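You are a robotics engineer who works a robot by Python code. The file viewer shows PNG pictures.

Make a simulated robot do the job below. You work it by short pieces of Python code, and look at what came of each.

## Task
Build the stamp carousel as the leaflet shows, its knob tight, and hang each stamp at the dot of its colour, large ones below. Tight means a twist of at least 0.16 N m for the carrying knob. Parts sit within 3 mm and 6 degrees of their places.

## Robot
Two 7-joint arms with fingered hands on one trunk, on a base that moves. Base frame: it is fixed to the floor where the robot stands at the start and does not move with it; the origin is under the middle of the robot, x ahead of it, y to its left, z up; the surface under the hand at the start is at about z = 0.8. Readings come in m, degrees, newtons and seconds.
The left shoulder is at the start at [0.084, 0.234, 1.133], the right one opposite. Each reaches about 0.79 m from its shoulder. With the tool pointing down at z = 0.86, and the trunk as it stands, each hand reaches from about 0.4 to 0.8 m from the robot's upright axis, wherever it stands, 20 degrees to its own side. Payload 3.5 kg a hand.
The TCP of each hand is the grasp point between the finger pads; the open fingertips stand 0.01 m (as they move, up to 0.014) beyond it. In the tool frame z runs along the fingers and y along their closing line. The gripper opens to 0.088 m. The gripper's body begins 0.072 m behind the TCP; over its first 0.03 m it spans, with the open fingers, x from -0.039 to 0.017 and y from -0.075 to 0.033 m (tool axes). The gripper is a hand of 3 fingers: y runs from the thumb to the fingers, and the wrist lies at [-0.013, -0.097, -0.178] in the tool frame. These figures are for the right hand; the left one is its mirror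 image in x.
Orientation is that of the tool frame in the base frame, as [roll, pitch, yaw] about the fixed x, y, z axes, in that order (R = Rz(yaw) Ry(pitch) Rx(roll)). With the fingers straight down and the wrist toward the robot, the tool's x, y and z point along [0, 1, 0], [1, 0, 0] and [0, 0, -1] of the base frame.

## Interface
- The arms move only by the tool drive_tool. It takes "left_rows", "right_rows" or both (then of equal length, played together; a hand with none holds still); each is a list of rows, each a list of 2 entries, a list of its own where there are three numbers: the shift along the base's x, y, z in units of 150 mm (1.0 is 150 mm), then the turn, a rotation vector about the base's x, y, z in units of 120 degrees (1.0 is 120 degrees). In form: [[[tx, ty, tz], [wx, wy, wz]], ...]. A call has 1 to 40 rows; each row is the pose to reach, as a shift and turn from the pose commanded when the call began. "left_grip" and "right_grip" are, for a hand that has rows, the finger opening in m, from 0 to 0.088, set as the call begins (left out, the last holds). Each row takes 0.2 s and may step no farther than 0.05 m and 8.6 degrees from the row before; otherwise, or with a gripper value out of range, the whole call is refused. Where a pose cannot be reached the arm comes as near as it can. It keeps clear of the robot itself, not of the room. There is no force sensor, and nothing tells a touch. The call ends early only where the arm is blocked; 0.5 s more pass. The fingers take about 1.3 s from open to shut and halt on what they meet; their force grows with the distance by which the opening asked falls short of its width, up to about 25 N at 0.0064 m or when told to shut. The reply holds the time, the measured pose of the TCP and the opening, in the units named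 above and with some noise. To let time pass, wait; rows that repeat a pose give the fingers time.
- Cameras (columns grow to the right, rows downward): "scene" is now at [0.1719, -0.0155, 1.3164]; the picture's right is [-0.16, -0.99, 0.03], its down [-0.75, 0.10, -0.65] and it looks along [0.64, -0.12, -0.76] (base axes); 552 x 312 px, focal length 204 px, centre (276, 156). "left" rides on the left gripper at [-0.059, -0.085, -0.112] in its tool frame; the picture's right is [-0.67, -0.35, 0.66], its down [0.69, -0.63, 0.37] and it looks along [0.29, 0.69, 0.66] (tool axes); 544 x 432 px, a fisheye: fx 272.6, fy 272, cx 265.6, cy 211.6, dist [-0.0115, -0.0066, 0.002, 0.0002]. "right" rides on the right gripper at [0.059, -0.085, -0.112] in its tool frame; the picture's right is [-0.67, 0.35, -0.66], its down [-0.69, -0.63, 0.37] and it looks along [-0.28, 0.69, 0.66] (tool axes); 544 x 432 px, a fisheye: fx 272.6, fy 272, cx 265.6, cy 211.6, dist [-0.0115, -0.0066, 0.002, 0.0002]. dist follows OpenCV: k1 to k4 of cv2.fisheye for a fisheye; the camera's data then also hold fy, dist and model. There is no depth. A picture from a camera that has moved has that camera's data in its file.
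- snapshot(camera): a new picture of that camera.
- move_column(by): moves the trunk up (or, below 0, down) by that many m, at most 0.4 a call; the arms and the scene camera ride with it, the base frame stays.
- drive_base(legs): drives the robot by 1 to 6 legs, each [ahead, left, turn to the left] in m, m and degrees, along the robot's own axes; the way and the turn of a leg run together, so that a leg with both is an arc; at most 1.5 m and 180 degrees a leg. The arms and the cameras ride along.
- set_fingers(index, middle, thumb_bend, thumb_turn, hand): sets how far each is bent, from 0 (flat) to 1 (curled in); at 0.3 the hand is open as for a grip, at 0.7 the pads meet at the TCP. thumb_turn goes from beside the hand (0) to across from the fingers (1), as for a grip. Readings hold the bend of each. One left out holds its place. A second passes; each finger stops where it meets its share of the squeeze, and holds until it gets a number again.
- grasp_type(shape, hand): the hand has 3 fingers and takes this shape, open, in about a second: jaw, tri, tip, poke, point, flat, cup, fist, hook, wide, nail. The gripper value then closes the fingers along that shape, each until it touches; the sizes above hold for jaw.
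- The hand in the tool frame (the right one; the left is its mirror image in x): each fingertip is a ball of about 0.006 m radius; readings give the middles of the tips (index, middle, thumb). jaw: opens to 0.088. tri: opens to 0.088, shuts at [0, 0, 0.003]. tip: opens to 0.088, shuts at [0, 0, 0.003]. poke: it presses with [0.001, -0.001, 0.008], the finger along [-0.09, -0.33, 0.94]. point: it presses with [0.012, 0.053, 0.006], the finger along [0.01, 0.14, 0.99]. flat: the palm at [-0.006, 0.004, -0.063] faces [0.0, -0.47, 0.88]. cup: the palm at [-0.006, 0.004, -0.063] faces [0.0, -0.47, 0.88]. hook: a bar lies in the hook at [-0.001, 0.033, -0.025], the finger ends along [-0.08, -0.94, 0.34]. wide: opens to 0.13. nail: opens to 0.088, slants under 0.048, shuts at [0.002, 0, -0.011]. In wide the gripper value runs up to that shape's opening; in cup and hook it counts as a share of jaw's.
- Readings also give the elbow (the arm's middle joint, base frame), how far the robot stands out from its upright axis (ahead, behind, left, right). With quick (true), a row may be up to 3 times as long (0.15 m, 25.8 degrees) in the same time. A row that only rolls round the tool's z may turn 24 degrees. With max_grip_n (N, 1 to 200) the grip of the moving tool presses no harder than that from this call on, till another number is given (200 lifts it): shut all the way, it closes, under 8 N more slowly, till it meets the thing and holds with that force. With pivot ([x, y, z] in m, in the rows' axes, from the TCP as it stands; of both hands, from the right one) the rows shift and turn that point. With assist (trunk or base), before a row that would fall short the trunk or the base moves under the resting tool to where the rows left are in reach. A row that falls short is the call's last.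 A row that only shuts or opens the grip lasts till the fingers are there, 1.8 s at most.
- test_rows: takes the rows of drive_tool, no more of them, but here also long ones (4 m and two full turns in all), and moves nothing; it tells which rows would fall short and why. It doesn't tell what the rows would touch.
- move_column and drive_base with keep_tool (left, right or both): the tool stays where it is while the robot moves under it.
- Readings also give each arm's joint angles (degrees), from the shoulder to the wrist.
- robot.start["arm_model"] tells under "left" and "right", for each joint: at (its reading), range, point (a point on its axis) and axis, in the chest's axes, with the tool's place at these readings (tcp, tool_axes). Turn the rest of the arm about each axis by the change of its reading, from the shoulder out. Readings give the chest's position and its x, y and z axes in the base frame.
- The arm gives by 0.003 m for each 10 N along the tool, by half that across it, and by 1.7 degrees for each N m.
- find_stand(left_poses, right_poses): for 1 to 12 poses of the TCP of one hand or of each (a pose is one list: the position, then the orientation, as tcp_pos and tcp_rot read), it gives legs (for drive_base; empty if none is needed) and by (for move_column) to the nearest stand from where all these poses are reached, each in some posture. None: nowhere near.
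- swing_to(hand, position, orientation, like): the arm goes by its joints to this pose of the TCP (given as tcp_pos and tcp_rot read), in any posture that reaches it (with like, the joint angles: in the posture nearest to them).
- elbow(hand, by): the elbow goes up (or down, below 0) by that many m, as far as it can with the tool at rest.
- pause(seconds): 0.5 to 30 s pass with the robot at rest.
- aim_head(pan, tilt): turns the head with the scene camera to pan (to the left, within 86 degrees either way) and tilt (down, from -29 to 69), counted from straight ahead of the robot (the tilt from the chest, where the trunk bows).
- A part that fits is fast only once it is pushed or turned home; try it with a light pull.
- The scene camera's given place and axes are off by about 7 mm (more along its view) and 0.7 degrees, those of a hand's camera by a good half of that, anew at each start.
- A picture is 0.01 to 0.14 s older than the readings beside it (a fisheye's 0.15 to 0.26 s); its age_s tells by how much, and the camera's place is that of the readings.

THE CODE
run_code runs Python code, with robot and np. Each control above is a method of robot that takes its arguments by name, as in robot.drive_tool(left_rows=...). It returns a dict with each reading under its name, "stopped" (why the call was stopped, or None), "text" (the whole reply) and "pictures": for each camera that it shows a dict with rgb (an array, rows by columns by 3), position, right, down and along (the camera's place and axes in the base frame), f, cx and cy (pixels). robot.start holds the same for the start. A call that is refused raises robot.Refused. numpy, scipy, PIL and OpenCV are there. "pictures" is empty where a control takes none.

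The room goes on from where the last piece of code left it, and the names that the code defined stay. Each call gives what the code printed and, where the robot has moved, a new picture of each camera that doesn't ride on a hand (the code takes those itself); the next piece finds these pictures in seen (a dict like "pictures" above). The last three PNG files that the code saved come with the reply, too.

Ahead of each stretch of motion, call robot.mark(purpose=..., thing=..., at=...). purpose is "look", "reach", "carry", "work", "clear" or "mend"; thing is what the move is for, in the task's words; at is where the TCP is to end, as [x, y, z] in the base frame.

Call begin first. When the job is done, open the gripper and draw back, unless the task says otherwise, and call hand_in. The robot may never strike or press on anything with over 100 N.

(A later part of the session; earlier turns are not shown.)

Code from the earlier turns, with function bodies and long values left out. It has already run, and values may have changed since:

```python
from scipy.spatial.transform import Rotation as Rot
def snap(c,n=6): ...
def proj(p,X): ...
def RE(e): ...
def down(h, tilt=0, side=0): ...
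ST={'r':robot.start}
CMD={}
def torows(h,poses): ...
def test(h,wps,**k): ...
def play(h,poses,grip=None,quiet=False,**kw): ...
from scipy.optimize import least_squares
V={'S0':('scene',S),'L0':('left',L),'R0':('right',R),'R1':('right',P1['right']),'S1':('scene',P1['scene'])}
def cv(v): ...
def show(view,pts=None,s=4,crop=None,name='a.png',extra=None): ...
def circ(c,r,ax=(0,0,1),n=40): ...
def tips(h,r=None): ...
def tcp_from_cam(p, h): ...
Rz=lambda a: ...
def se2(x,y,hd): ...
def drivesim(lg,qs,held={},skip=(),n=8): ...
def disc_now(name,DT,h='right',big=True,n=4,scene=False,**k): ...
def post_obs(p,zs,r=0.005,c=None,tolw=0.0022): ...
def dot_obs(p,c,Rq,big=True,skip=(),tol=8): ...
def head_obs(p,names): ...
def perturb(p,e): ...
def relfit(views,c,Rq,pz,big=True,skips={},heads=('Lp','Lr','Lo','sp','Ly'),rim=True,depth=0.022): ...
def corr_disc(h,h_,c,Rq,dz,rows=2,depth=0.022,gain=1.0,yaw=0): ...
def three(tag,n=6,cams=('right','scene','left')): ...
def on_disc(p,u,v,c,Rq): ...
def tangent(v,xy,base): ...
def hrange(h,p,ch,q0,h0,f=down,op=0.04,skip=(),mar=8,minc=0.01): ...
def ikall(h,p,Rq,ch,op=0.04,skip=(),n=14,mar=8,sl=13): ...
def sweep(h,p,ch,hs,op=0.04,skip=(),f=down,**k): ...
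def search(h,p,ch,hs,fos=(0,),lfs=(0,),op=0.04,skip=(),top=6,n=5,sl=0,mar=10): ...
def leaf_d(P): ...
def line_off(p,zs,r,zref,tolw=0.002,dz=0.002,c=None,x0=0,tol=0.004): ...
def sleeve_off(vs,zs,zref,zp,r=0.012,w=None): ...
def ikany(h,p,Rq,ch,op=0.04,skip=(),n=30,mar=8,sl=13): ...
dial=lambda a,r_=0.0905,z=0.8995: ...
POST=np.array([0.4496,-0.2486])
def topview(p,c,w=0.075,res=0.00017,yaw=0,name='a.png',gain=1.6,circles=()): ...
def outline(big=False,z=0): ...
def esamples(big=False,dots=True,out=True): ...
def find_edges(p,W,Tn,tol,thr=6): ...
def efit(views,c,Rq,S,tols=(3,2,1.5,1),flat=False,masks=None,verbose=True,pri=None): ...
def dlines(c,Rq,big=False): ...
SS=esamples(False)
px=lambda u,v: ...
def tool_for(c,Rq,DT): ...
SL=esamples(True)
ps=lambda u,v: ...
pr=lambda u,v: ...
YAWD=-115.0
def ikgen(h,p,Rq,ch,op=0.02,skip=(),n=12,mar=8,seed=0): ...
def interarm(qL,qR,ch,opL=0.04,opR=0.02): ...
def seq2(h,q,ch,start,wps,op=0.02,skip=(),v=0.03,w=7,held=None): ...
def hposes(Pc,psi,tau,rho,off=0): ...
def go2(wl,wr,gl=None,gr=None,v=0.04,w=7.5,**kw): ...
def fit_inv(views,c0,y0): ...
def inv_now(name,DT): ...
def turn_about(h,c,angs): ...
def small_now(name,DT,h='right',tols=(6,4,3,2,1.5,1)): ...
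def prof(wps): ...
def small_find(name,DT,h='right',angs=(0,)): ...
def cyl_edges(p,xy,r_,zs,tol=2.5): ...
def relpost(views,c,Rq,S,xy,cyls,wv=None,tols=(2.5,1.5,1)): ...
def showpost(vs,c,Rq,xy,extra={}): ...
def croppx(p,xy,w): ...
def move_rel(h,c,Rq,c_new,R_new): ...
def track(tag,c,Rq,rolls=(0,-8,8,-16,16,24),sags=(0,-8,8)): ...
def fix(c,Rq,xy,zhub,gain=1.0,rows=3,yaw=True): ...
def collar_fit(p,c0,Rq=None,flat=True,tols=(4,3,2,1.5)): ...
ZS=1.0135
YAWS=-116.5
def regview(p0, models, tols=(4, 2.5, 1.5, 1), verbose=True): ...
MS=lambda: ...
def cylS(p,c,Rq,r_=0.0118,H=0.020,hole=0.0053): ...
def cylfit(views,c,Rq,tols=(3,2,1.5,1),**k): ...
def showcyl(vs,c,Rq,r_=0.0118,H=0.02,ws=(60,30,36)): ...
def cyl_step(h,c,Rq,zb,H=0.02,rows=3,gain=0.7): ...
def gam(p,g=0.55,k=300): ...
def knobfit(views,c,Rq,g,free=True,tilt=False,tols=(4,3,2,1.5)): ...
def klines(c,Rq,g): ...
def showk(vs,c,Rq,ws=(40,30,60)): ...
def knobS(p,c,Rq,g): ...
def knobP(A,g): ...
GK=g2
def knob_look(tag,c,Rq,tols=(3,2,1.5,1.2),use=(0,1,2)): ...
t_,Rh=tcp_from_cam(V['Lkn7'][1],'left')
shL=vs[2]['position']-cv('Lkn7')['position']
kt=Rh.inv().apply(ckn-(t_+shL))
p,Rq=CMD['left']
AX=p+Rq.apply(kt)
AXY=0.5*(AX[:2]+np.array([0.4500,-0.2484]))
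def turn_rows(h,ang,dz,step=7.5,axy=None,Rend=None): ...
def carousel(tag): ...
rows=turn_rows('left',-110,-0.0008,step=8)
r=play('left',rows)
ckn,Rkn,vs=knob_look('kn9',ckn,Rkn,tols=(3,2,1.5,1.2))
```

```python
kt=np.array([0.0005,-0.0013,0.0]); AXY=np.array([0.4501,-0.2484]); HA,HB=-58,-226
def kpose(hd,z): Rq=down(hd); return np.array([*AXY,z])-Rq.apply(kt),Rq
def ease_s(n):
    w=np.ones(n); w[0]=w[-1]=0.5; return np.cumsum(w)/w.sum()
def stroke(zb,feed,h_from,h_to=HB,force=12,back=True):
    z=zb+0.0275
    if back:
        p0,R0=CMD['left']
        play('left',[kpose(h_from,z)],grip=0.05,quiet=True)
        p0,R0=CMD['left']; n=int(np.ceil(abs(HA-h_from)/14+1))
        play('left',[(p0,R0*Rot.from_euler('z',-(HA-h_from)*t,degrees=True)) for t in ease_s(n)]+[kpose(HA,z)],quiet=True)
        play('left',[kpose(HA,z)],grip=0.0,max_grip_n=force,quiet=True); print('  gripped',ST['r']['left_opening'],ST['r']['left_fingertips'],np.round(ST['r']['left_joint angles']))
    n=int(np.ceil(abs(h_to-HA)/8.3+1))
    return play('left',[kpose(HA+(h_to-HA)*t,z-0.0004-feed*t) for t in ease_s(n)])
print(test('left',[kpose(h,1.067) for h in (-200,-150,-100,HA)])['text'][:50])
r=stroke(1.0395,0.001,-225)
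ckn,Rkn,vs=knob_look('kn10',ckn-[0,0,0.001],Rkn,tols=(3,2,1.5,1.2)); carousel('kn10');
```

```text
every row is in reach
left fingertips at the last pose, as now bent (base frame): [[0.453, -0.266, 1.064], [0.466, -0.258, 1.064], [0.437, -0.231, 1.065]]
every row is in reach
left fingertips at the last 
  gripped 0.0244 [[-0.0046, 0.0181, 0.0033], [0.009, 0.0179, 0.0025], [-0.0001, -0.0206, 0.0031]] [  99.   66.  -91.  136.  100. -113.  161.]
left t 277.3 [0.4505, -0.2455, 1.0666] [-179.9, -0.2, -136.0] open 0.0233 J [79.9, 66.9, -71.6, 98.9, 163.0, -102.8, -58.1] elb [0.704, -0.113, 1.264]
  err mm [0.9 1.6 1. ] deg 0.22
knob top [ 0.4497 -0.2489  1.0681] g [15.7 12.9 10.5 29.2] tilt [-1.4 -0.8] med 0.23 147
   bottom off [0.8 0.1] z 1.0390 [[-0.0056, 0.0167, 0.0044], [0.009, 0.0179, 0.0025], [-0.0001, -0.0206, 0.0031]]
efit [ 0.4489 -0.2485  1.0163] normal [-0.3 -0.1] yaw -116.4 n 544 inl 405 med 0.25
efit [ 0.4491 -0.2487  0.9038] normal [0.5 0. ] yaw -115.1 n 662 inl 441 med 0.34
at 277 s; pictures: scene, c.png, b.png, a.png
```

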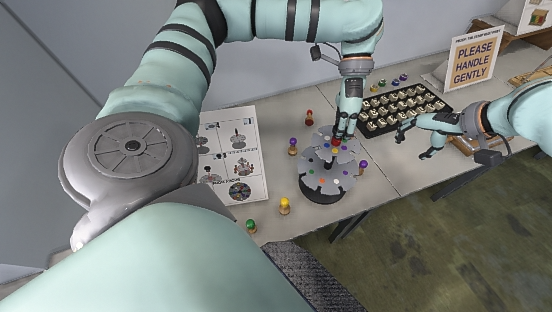

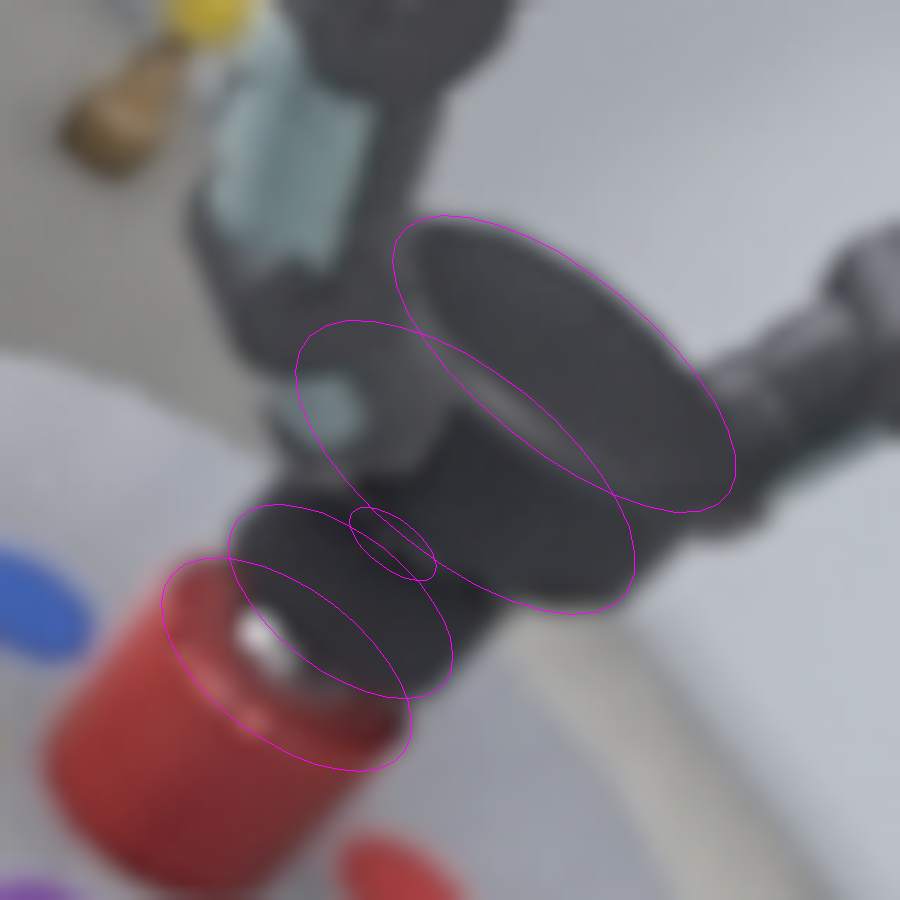

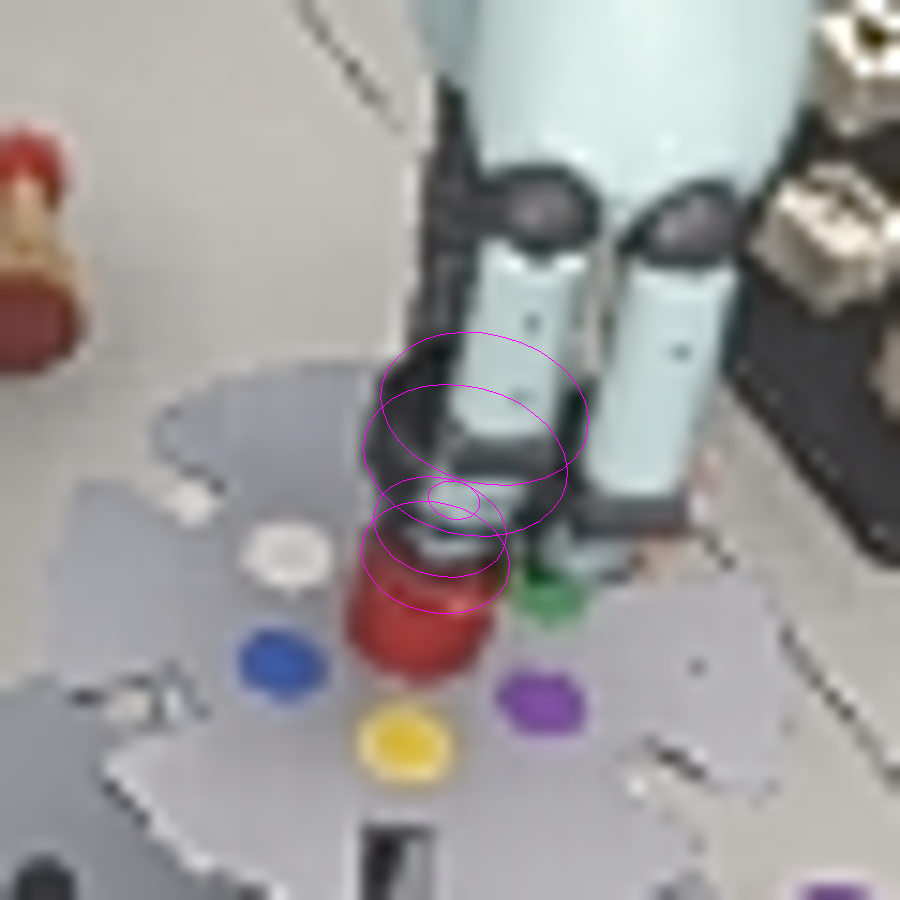

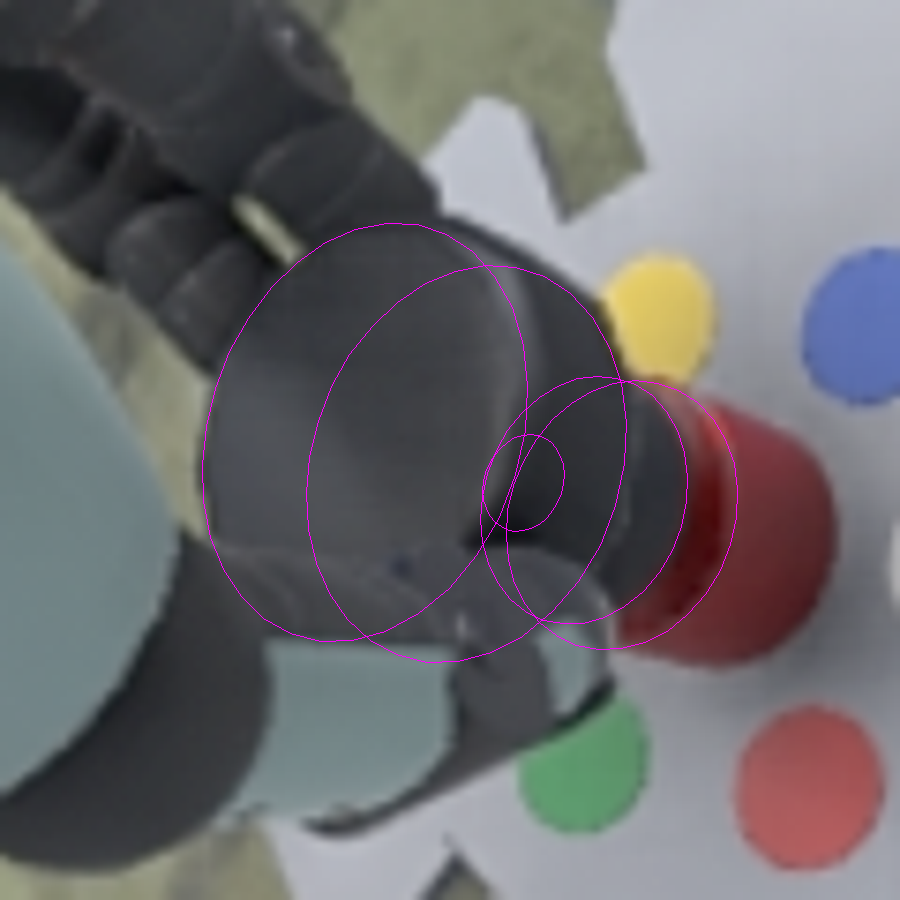

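```python
def knob_z(tag,z0,n=8):
    V['R'+tag]=('right',snap('right',n)); p=regview(cv('R'+tag),MS(),verbose=False); c=np.array([*POST,z0+GK[3]])
    for tol in (2.5,1.5,1.2):
        A=knobS(p,c,Rz(0),GK); X,Tn=knobP(A,GK); E=find_edges(p,c+X,Tn,tol,thr=5); I=[e[0] for e in E]; U=np.array([e[1] for e in E]); Nn=np.array([e[2] for e in E])
        s=least_squares(lambda x:np.r_[((proj(p,c+x+X[I])-U)*Nn).sum(1)/0.4,(c[:2]+x[:2]-POST)/0.0001],np.zeros(3),loss='soft_l1',x_scale=0.001); c=c+s.x
    a=efit([cv('R'+tag)],np.array([*POST,ZS+0.003]),Rz(YAWS),SS,verbose=False); b=efit([cv('R'+tag)],np.array([*POST,0.904]),Rz(YAWD),SL,verbose=False)
    yw=lambda R_:np.degrees(np.arctan2(*R_.apply([1,0,0])[[1,0]]))
    print(tag,'knob bottom %.4f'%(c[2]-GK[3]),'small',np.round(a[0],4),'%.1f'%yw(a[1]),'large %.1f'%yw(b[1])); return c[2]-GK[3],a[0],yw(a[1]),yw(b[1]),p
for tg in ('kn7','kn9','kn10'):
    p=regview(cv('R'+tg),MS(),verbose=False)
zb,c_s,y1,y2,p_=knob_z('kz0',1.039)
for i in range(4):
    r=stroke(zb+0.0002,0.0007,HB)
    zb2,c2,y1b,y2b,p_=knob_z('kz%d'%(i+1),zb-0.0006); zb=zb2
    if r.get('stopped') or np.hypot(*(c2-c_s)[:2])>0.003 or abs(y1b-y1)>2 or zb<1.0335: break
u,v=proj(p_,np.array([*POST,1.045])); show(gam(p_,0.7,270),klines(np.array([*POST,zb+GK[3]]),Rz(0),GK),11,(int(u-40),int(v-40),int(u+40),int(v+40)),'c.png')
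```

```text
kz0 knob bottom 1.0393 small [ 0.4483 -0.2488  1.0167] -116.9 large -115.4
  gripped 0.0245 [[-0.0056, 0.0164, 0.0035], [0.0092, 0.0168, 0.0029], [0.0002, -0.0214, 0.0028]] [ 101.   67.  -92.  137.  101. -112.  161.]
left t 289.0 [0.4493, -0.2477, 1.0669] [179.4, -0.4, -135.8] open 0.0233 J [79.5, 66.8, -71.5, 98.8, 163.1, -102.5, -58.5] elb [0.701, -0.1147, 1.2636]
  err mm [-0.3 -0.6  1. ] deg 0.75
kz1 knob bottom 1.0387 small [ 0.449  -0.2482  1.017 ] -116.6 large -115.3
  gripped 0.0243 [[-0.0058, 0.0181, 0.0026], [0.0101, 0.0177, 0.0033], [0.0002, -0.0212, 0.0023]] [ 102.   67.  -93.  136.  102. -111.  160.]
left t 300.1 [0.4493, -0.247, 1.0655] [179.8, -0.3, -135.9] open 0.0233 J [79.9, 67.1, -71.3, 99.1, 163.2, -102.9, -57.9] elb [0.7033, -0.1128, 1.2616]
  err mm [-0.3  0.1  0.2] deg 0.37
kz2 knob bottom 1.0380 small [ 0.4483 -0.2482  1.0176] -116.7 large -115.3
  gripped 0.025 [[-0.0047, 0.0185, 0.0032], [0.009, 0.018, 0.003], [-0.0001, -0.0211, 0.0037]] [ 100.   66.  -93.  136.  101. -112.  161.]
left t 311.2 [0.4482, -0.2461, 1.0653] [179.7, -0.3, -136.1] open 0.0234 J [80.2, 67.1, -72.0, 99.1, 163.3, -102.5, -58.5] elb [0.7061, -0.1136, 1.2631]
  err mm [-1.4  1.   0.7] deg 0.44
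kz3 knob bottom 1.0374 small [ 0.4483 -0.2476  1.0172] -116.8 large -115.2
  gripped 0.0231 [[-0.0061, 0.0172, 0.0036], [0.009, 0.0192, 0.0034], [-0.0002, -0.0207, 0.0025]] [ 100.   66.  -93.  136.  100. -112.  161.]
left t 322.4 [0.4487, -0.2468, 1.0652] [179.5, -0.3, -135.9] open 0.0239 J [79.7, 66.8, -72.0, 98.8, 163.0, -102.2, -58.7] elb [0.6994, -0.1144, 1.2655]
  err mm [-0.9  0.3  1.2] deg 0.59
kz4 knob bottom 1.0369 small [ 0.4486 -0.248   1.0173] -116.5 large -115.4
at 322 s; pictures: scene, c.png
```

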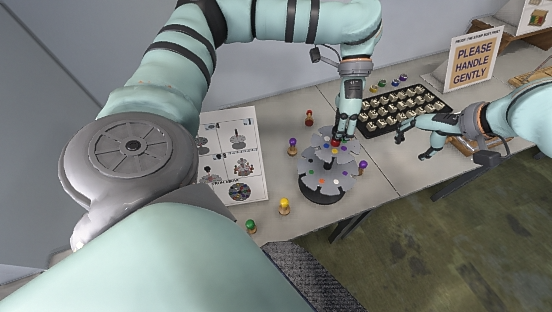

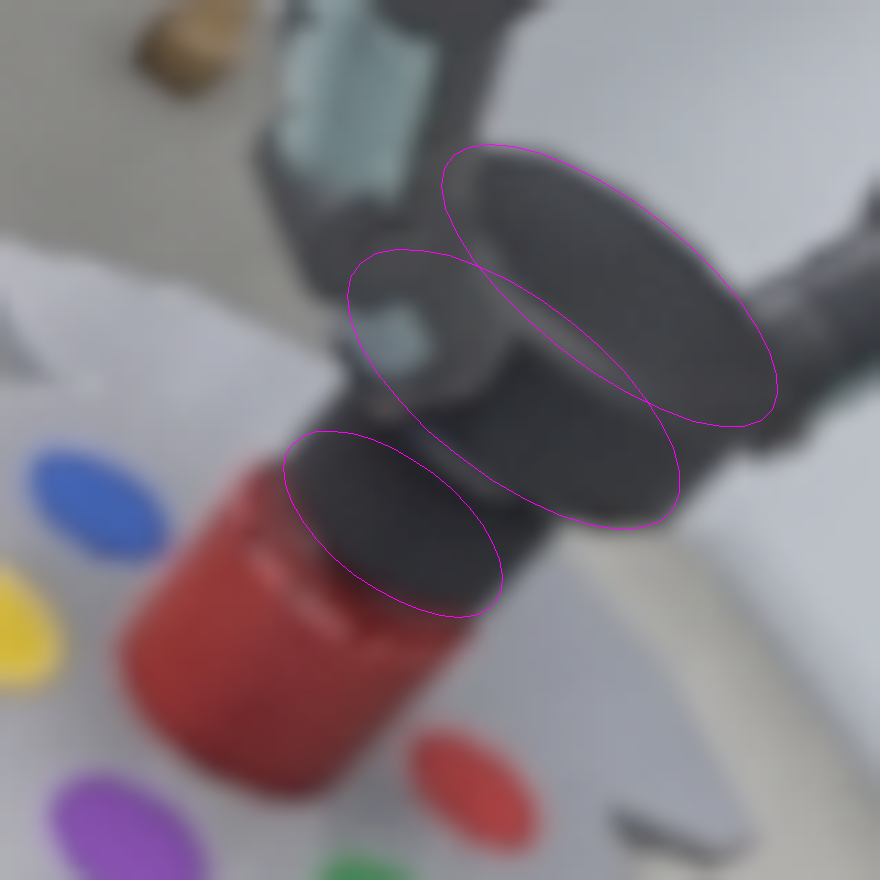

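```python
for i in range(4):
    r=stroke(zb+0.0002,0.0007,HB)
    zb2,c2,y1b,y2b,p_=knob_z('kz%d'%(i+5),zb-0.0006); d=zb-zb2; zb=zb2
    if r.get('stopped') or np.hypot(*(c2-c_s)[:2])>0.003 or abs(y1b-y1)>2 or zb<1.0340 or d<0.0003: break
u,v=proj(p_,np.array([*POST,1.045])); show(gam(p_,0.7,270),klines(np.array([*POST,zb+GK[3]]),Rz(0),GK),11,(int(u-40),int(v-40),int(u+40),int(v+40)),'c.png')
```

```text
gripped 0.026 [[-0.0052, 0.0184, 0.0035], [0.01, 0.0188, 0.0025], [-0.0008, -0.0204, 0.0023]] [ 102.   67.  -94.  136.  101. -111.  161.]
left t 333.7 [0.448, -0.2472, 1.0649] [179.6, -0.3, -136.1] open 0.0239 J [80.0, 66.8, -72.4, 98.7, 163.1, -102.3, -59.0] elb [0.7016, -0.1117, 1.2634]
  err mm [-1.6 -0.1  1.4] deg 0.51
kz5 knob bottom 1.0363 small [ 0.4482 -0.2476  1.0177] -116.7 large -115.3
  gripped 0.0266 [[-0.0049, 0.0177, 0.0029], [0.0087, 0.0182, 0.0036], [0.0004, -0.0209, 0.0021]] [ 103.   67.  -95.  136.  101. -110.  160.]
left t 344.7 [0.4489, -0.2472, 1.0636] [179.7, -0.2, -135.9] open 0.0262 J [79.0, 66.5, -71.3, 98.6, 162.6, -102.8, -58.3] elb [0.7014, -0.1111, 1.2617]
  err mm [-0.7 -0.1  0.7] deg 0.37
kz6 knob bottom 1.0357 small [ 0.4482 -0.2481  1.0174] -116.6 large -115.3
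  gripped 0.0245 [[-0.0054, 0.0177, 0.0026], [0.0095, 0.0181, 0.0035], [0.0003, -0.0198, 0.0022]] [ 100.   67.  -92.  136.  101. -112.  161.]
left t 355.7 [0.4513, -0.2459, 1.0636] [180.0, -0.3, -135.3] open 0.0239 J [77.5, 66.5, -69.0, 99.0, 161.7, -103.5, -56.7] elb [0.7038, -0.1119, 1.2558]
  err mm [1.7 1.2 1.3] deg 0.76
kz7 knob bottom 1.0347 small [ 0.4489 -0.2513  1.0173] -118.8 large -117.2
  gripped 0.027 [[-0.0052, 0.0201, 0.0028], [0.0094, 0.0202, 0.003], [0.0002, -0.0179, 0.002]] [ 100.   67.  -92.  136.  100. -112.  161.]
left t 367.6 [0.4473, -0.2439, 1.0628] [179.8, -0.5, -136.0] open 0.0062 J [79.9, 67.3, -71.5, 99.5, 163.0, -102.1, -58.6] elb [0.7041, -0.1091, 1.259]
  err mm [-2.3  3.2  1.5] deg 0.54
kz8 knob bottom 1.0331 small [ 0.4445 -0.2501  1.0214] -115.8 large -118.0
at 368 s; pictures: scene, c.png
```

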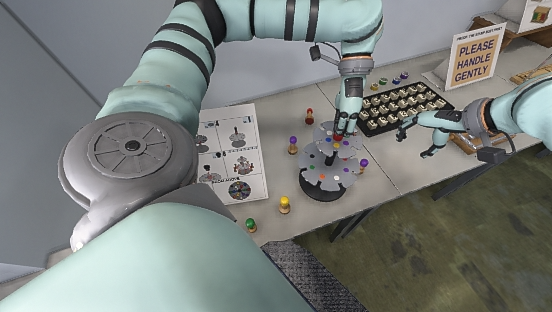

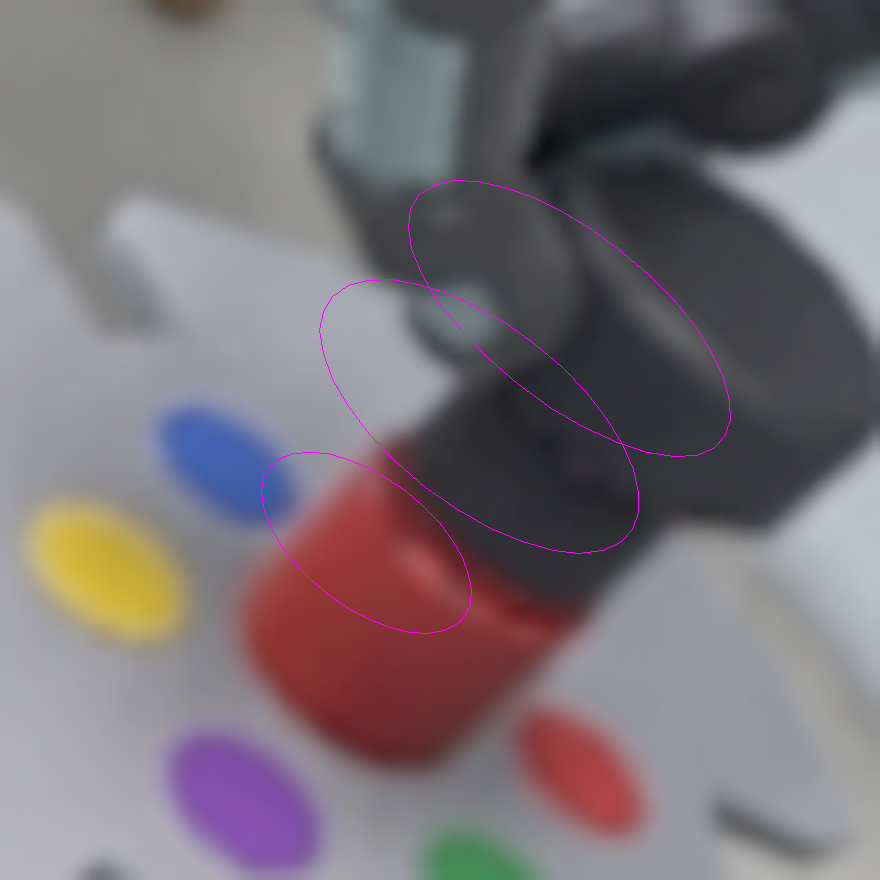

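```python
R_,S_,L_=three('kx0',8); print(ST['r']['left_fingertips'],tips('left'))
pl=dlines(np.array([*POST,1.016]),Rz(YAWS)); pl={k:v for k,v in pl.items() if k[0]=='o'}; pl['base']=circ(np.array([*POST,0.8115]),0.0796,np.array([0,0,1.]),49)
u,v=proj(S_,np.array([*POST,0.97])); show(S_,pl,7,(int(u-60),int(v-65),int(u+65),int(v+65)),'b.png')
show(gam(L_,0.8,260),{},2,None,'a.png'); show(gam(R_,0.8,260),pl,3.3,(0,0,280,270),'c.png')
```

```text
[[-0.0049, 0.0075, 0.003], [0.0086, 0.0074, 0.0016], [-0.0099, 0.0026, -0.002]] [[ 0.4456 -0.2351  1.0598]
 [ 0.436  -0.2446  1.0613]
 [ 0.4526 -0.2351  1.0647]]
at 368 s; pictures: b.png, a.png, c.png
```

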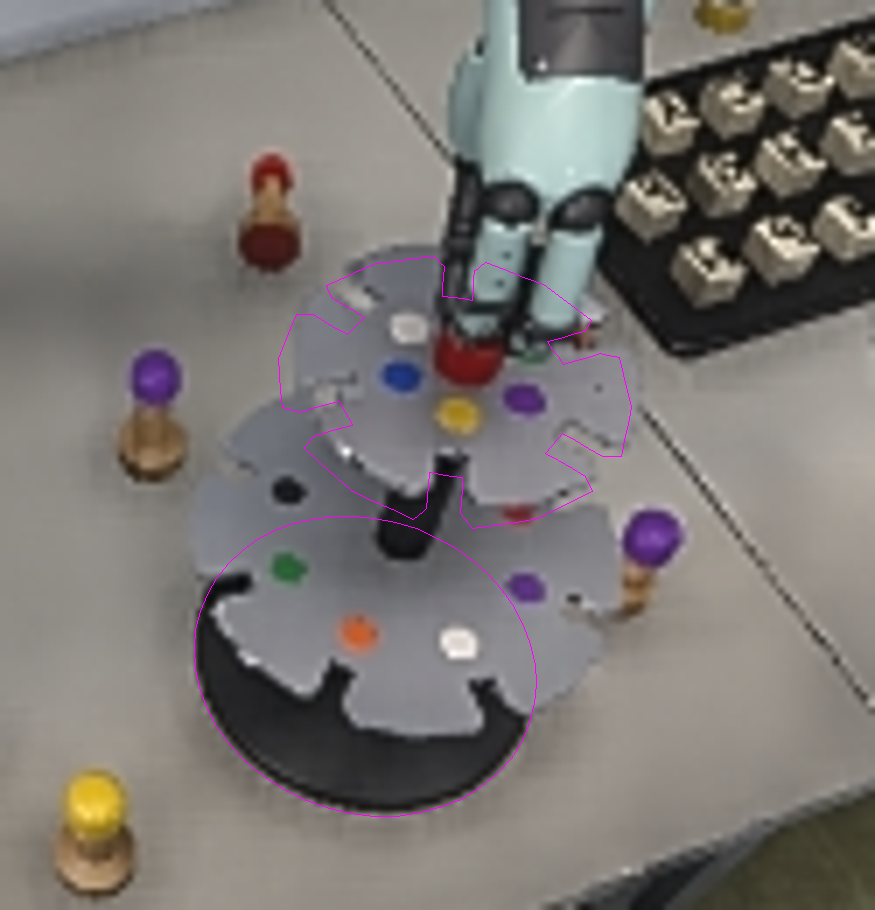

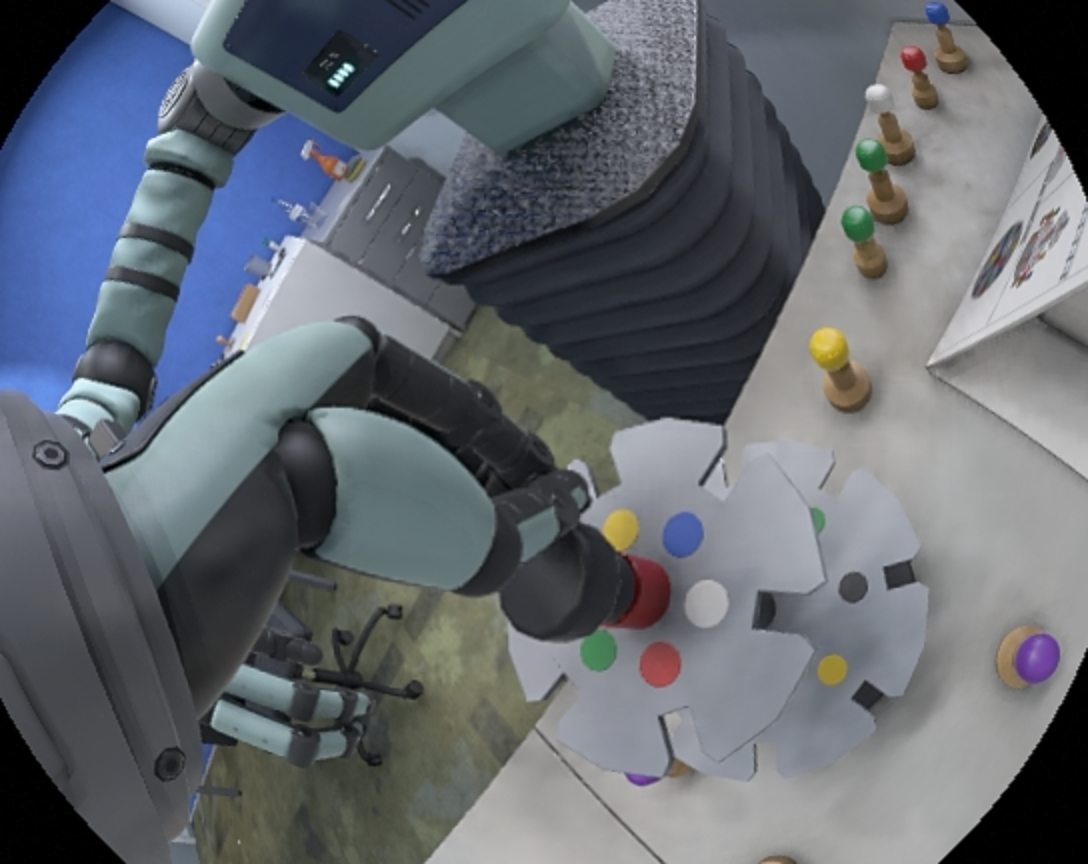

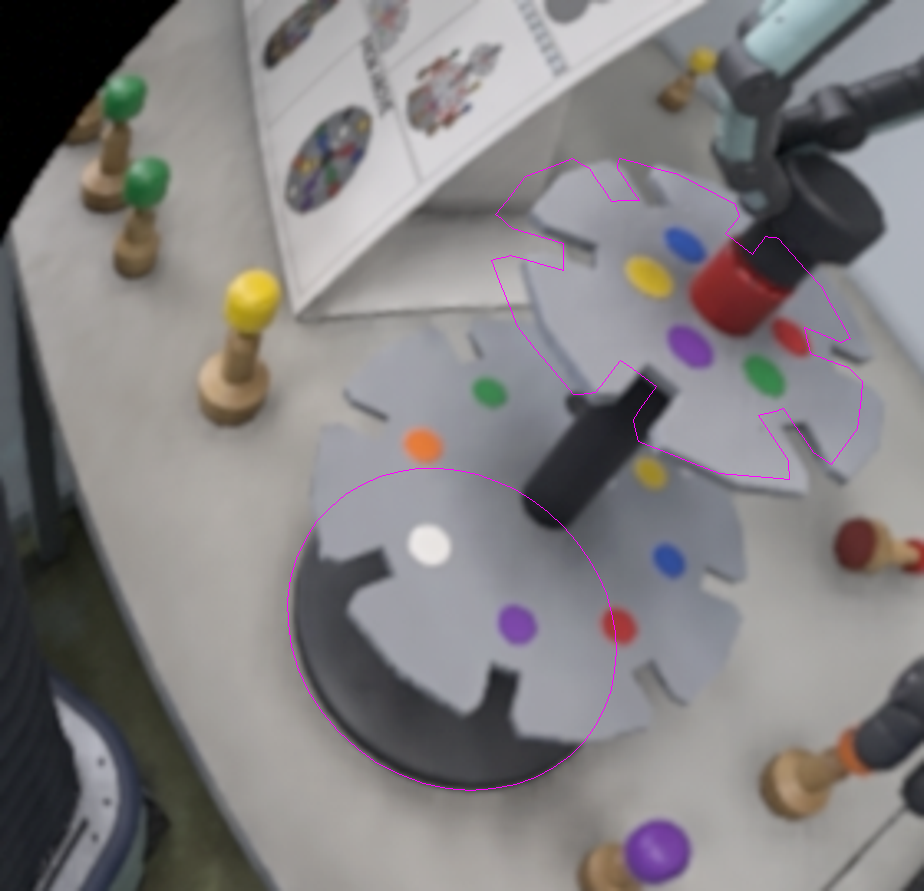

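```python
import inspect
vs=three('m0',8)
for k,p in zip('RSL',vs):
    show(p,[],2,None,'m0'+k) if False else None
```

```text
at 368 s; pictures: none, as the robot has not moved
```

```python
for k,p in zip('RSL',vs):
    show(p,{},2,None,'m0'+k+'.png')
a=efit(vs[:2],np.array([POST[0],POST[1]-0.011,ZS+0.003]),Rz(YAWS),SS,tols=(6,4,3,2,1.5,1),flat=False)
b=efit(vs[:2],np.array([POST[0],POST[1]-0.005,0.903]),Rz(YAWD),SL,tols=(6,4,3,2,1.5,1),flat=False)
print(tips('left'), ST['r']['left_tcp_pos'],ST['r']['left_tcp_rot'], CMD['left'][0])
print(ST['r']['text'])
```

```text
efit [ 0.4503 -0.2566  1.0194] normal [ 0.1 -1.7] yaw -119.8 n 544 inl 405 med 0.28
efit [ 0.4509 -0.2531  0.9074] normal [ 0.7 -1.9] yaw -118.0 n 701 inl 474 med 0.33
[[ 0.4456 -0.2351  1.0598]
 [ 0.436  -0.2446  1.0613]
 [ 0.4526 -0.2351  1.0647]] [0.4473, -0.2439, 1.0628] [179.8, -0.5, -136.0] [ 0.4496 -0.2471  1.0613]
t: 367.6
left_tcp_pos: [0.4473, -0.2439, 1.0628]
left_tcp_rot: [179.8, -0.5, -136.0]
left_opening: 0.0062
left_shape: jaw
left_bend: [0.69, 0.7, 0.75, 0.97]
left_fingertips: [[-0.0049, 0.0075, 0.003], [0.0086, 0.0074, 0.0016], [-0.0099, 0.0026, -0.002]]
left_joint angles: [79.9, 67.3, -71.5, 99.5, 163.0, -102.1, -58.6]
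left_elbow: [0.7041, -0.1091, 1.259]
right_tcp_pos: [0.3092, -0.3316, 1.0422]
right_tcp_rot: [-179.8, 0.0, 79.9]
right_opening: 0.0434
right_shape: jaw
right_bend: [0.5, 0.5, 0.51, 1.0]
right_fingertips: [[0.0049, 0.0278, 0.0029], [-0.0085, 0.0287, 0.0024], [0.0014, -0.0294, 0.0019]]
right_joint angles: [78.1, 30.7, -59.7, 85.4, 107.7, -73.8, 6.2]
right_elbow: [-0.0368, -0.1914, 1.1827]
left joints allow a turn about the tool's z of: [0.0, -180.0]
trunk travel left (down, up): [-0.301, 0.154]
robot x, y, heading: [0.2561, 0.1507, -90.1]
stands out: [0.533, 0.264, 0.518, 0.361]
chest position: [0.2576, 0.1614, 1.2242]
chest axes: [[0.0012, -0.9978, -0.0668], [1.0, 0.0013, -0.0006], [0.0007, -0.0668, 0.9978]]
head pan, tilt: [45.1, 52.0]
at 368 s; pictures: m0R.png, m0S.png, m0L.png
```

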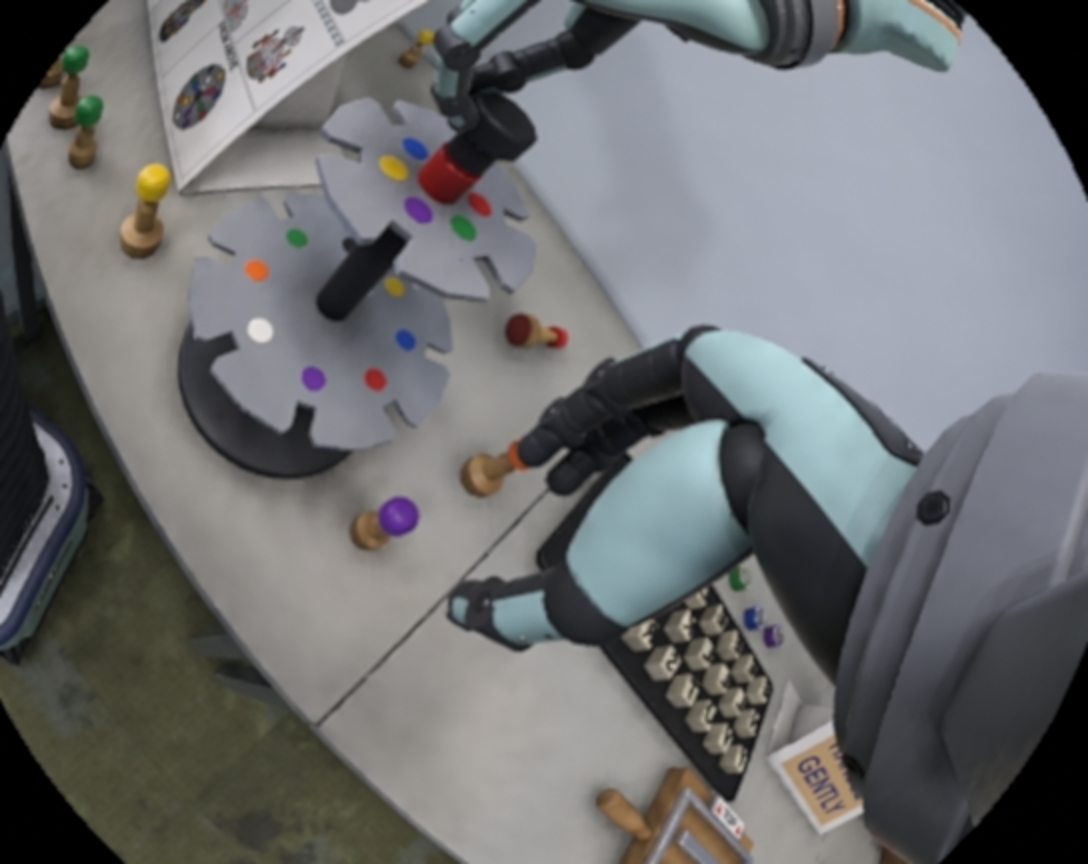

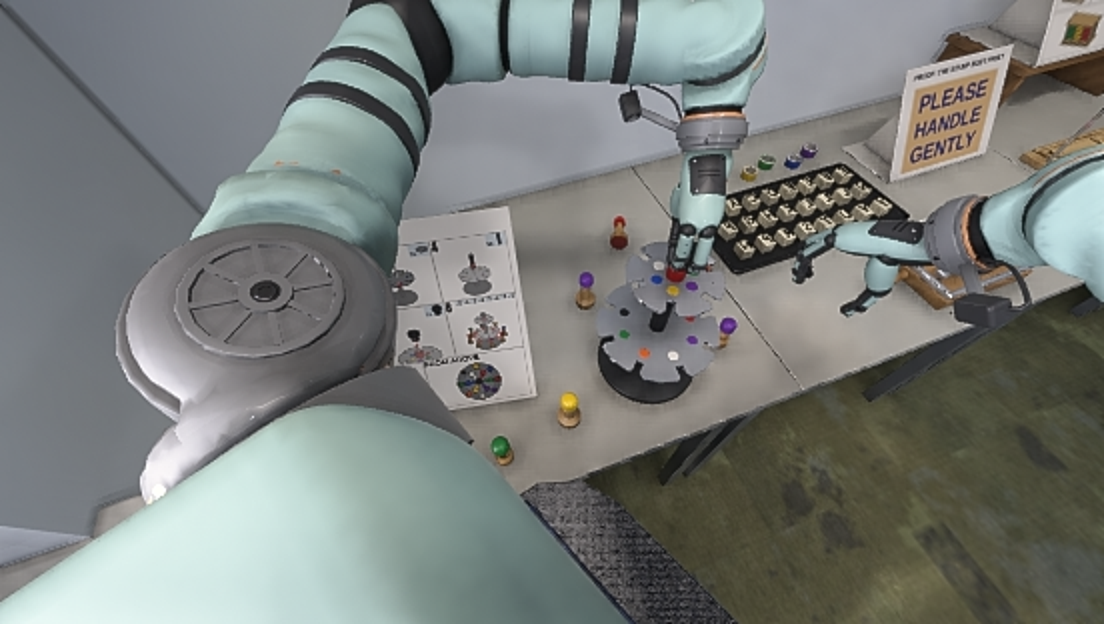

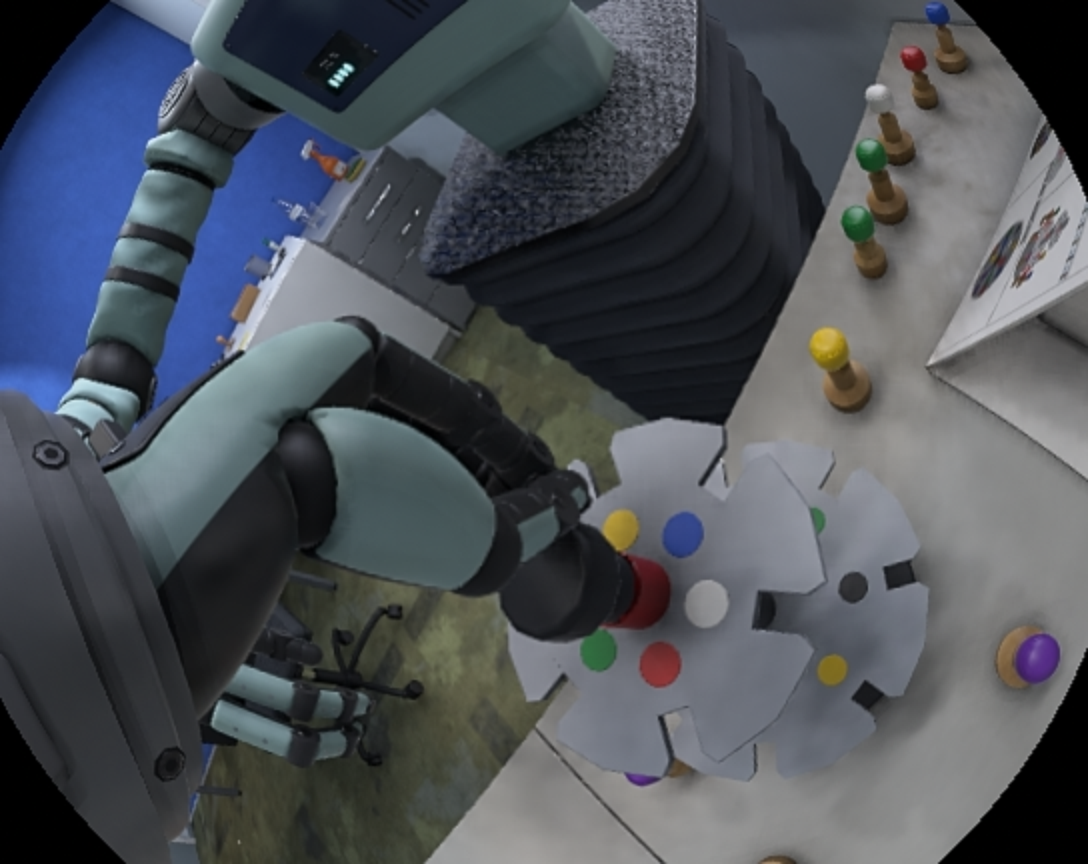

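```python
def avg(h='left',n=20):
    P=[];A=[];F=[];J=[];O=[];B=[]
    for i in range(n):
        r=robot.snapshot(camera='scene'); P.append(r[h+'_tcp_pos']); A.append((RE(r[h+'_tcp_rot'])*CMD[h][1].inv()).as_rotvec(degrees=True)); F.append(r[h+'_fingertips']); J.append(r[h+'_joint angles']); O.append(r[h+'_opening']); B.append(r[h+'_bend'])
    ST['r']=r
    P=np.array(P);A=np.array(A)
    return dict(p=P.mean(0),dp=P.mean(0)-CMD[h][0],sp=P.std(0),a=A.mean(0),sa=A.std(0),F=np.mean(F,0),J=np.mean(J,0),sJ=np.std(J,0),op=np.mean(O),B=np.mean(B,0))
try:
    q=avg(); print({k:np.round(v,4).tolist() for k,v in q.items()})
except Exception as e: print('ERR',e, robot.snapshot(camera='scene').keys())
p0,R0=CMD['left']
robot.mark(purpose='mend',thing='carousel, let it stand back on its base',at=list(p0+[-0.002,0.018,0.022]))
poses=[(p0+np.array([-0.001*t,0.011*t,-0.0012*t]),R0) for t in ease_s(7)]
poses+=[(p0+d,R0) for d in np.array([[-0.0015,0.014,0],[-0.002,0.017,0.003],[-0.002,0.018,0.009],[-0.002,0.018,0.017],[-0.002,0.018,0.022]])]
play('left',poses+[poses[-1]])
vs=three('m1',8)
for k,p in zip('RSL',vs): show(p,{},2,None,'m1'+k+'.png')
a=efit(vs[:2],np.array([POST[0],POST[1]-0.001,ZS+0.003]),Rz(-119.8),SS,tols=(6,4,3,2,1.5,1),flat=False)
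b=efit(vs[:2],np.array([POST[0],POST[1]-0.001,0.904]),Rz(-118),SL,tols=(6,4,3,2,1.5,1),flat=False)
```

```text
ERR 'left_tcp_pos' dict_keys(['stopped', 'text', 'taken', 'pictures'])
left t 370.6 [0.4473, -0.2299, 1.0839] [179.8, -0.3, -136.0] open 0.0015 J [76.5, 68.5, -63.2, 103.9, 164.1, -106.4, -50.8] elb [0.7107, -0.1071, 1.2505]
  err mm [-0.3 -0.8  0.6] deg 0.36
efit [ 0.4505 -0.2505  1.0158] normal [0.1 0.1] yaw -119.8 n 530 inl 415 med 0.26
efit [ 0.4513 -0.2504  0.9037] normal [ 0.7 -0.5] yaw -117.9 n 675 inl 473 med 0.27
at 371 s; pictures: scene, m1R.png, m1S.png, m1L.png
```

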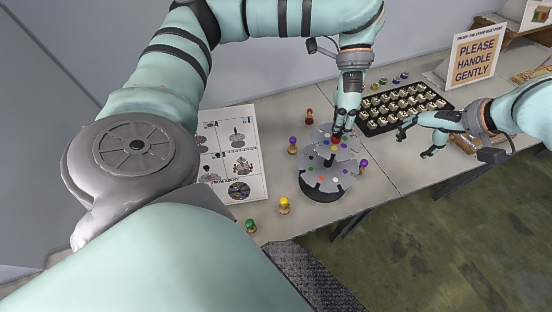

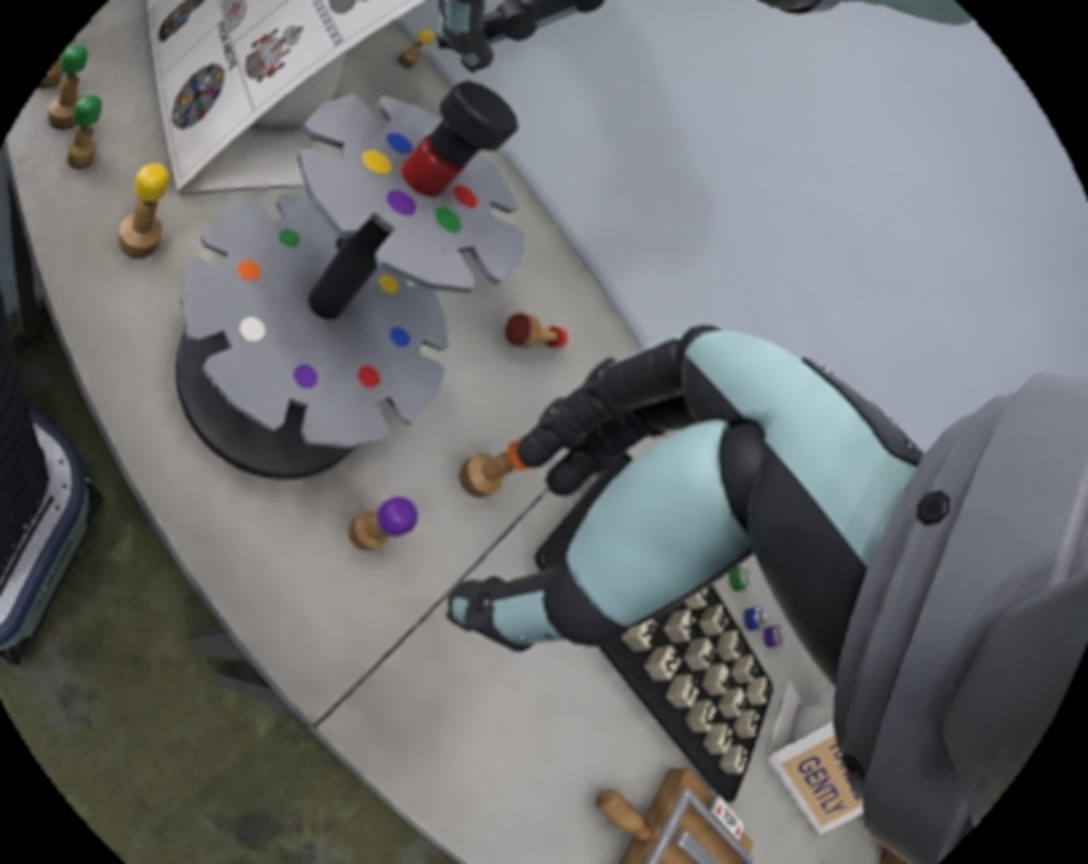

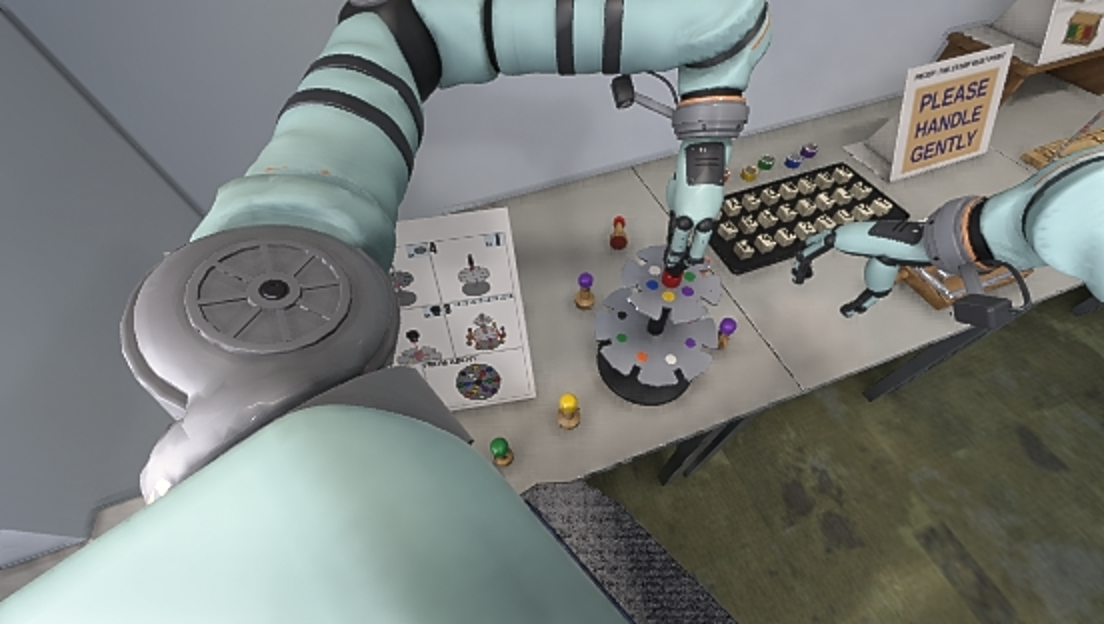

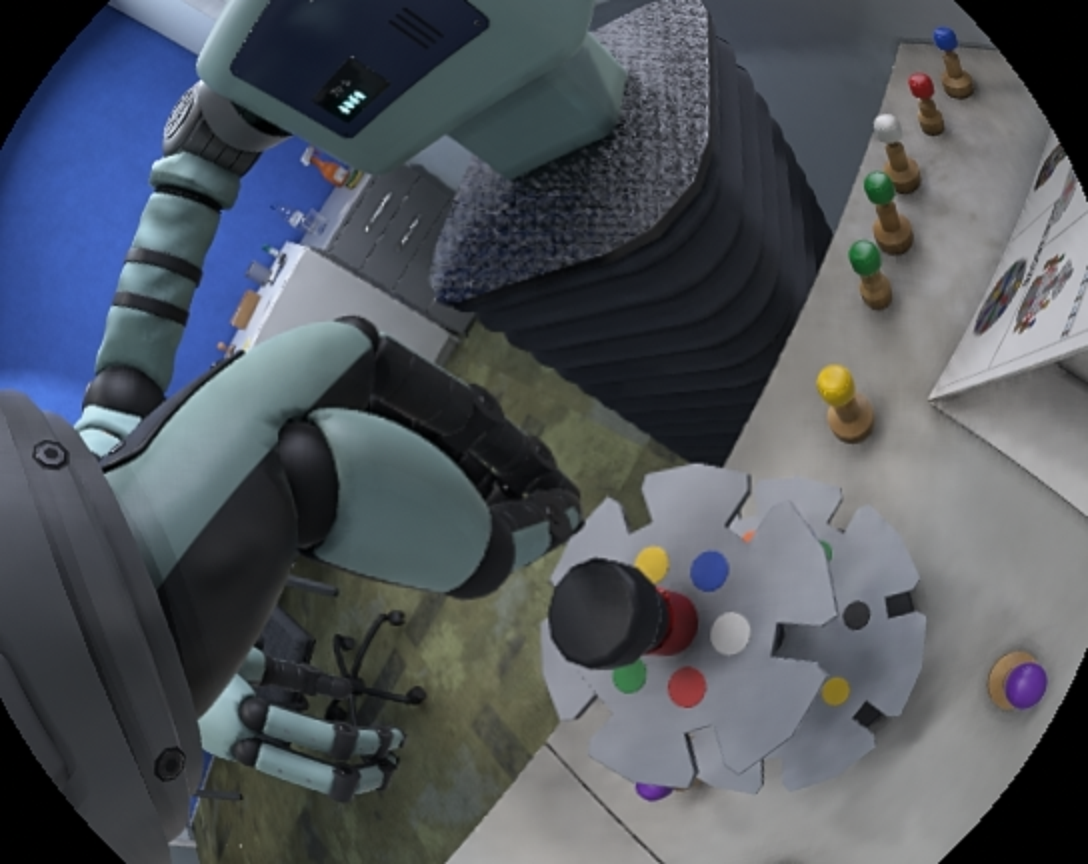

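```python
POST_old=np.array(POST).copy(); POST=np.array([0.4503,-0.2506]); YAWS=-119.8; YAWD=-118.0
zb,cs,ys,yl,p=knob_z('m2',1.0347,n=24)
u=proj(p,np.array([*POST,1.04])); 
q=dict(p); q['rgb']=(255*(p['rgb']/255.)**0.6).astype(np.uint8)
show(q,{},12,(int(u[0])-38,int(u[1])-38,int(u[0])+38,int(u[1])+38),'a.png')
V['Lm2']=('left',snap('left',24)); pl=regview(cv('Lm2'),MS()); u=proj(pl,np.array([*POST,1.045]))
q=dict(pl); q['rgb']=(255*(pl['rgb']/255.)**0.6).astype(np.uint8)
show(q,{},10,(int(u[0])-48,int(u[1])-48,int(u[0])+48,int(u[1])+48),'b.png')
c,Rq,g=knobfit([p,pl],np.array([*POST,zb+GK[3]]),Rz(0),GK,free=False,tilt=False)
print(c[2]-GK[3])
r=robot.snapshot(camera='left'); print(r['text'], r['taken'])
P=np.array([robot.snapshot(camera='left')['pictures']['left']['position'] for i in range(10)]); print(P.std(0))
P=np.array([robot.snapshot(camera='left')['pictures']['left']['right'] for i in range(10)]); print(np.degrees(P.std(0)))
```

```text
m2 knob bottom 1.0352 small [ 0.4509 -0.2504  1.0156] -119.7 large -118.3
  reg [-0.8 -0.2 -1.5] inl 225 / 308
knob top [ 0.4509 -0.2505  1.0641] g [15.7 12.9 10.5 29.2] tilt [-0.  0.] med 0.25 107
1.0349474384362916
taken 
[0. 0. 0.]
[0. 0. 0.]
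at 371 s; pictures: a.png, b.png
```

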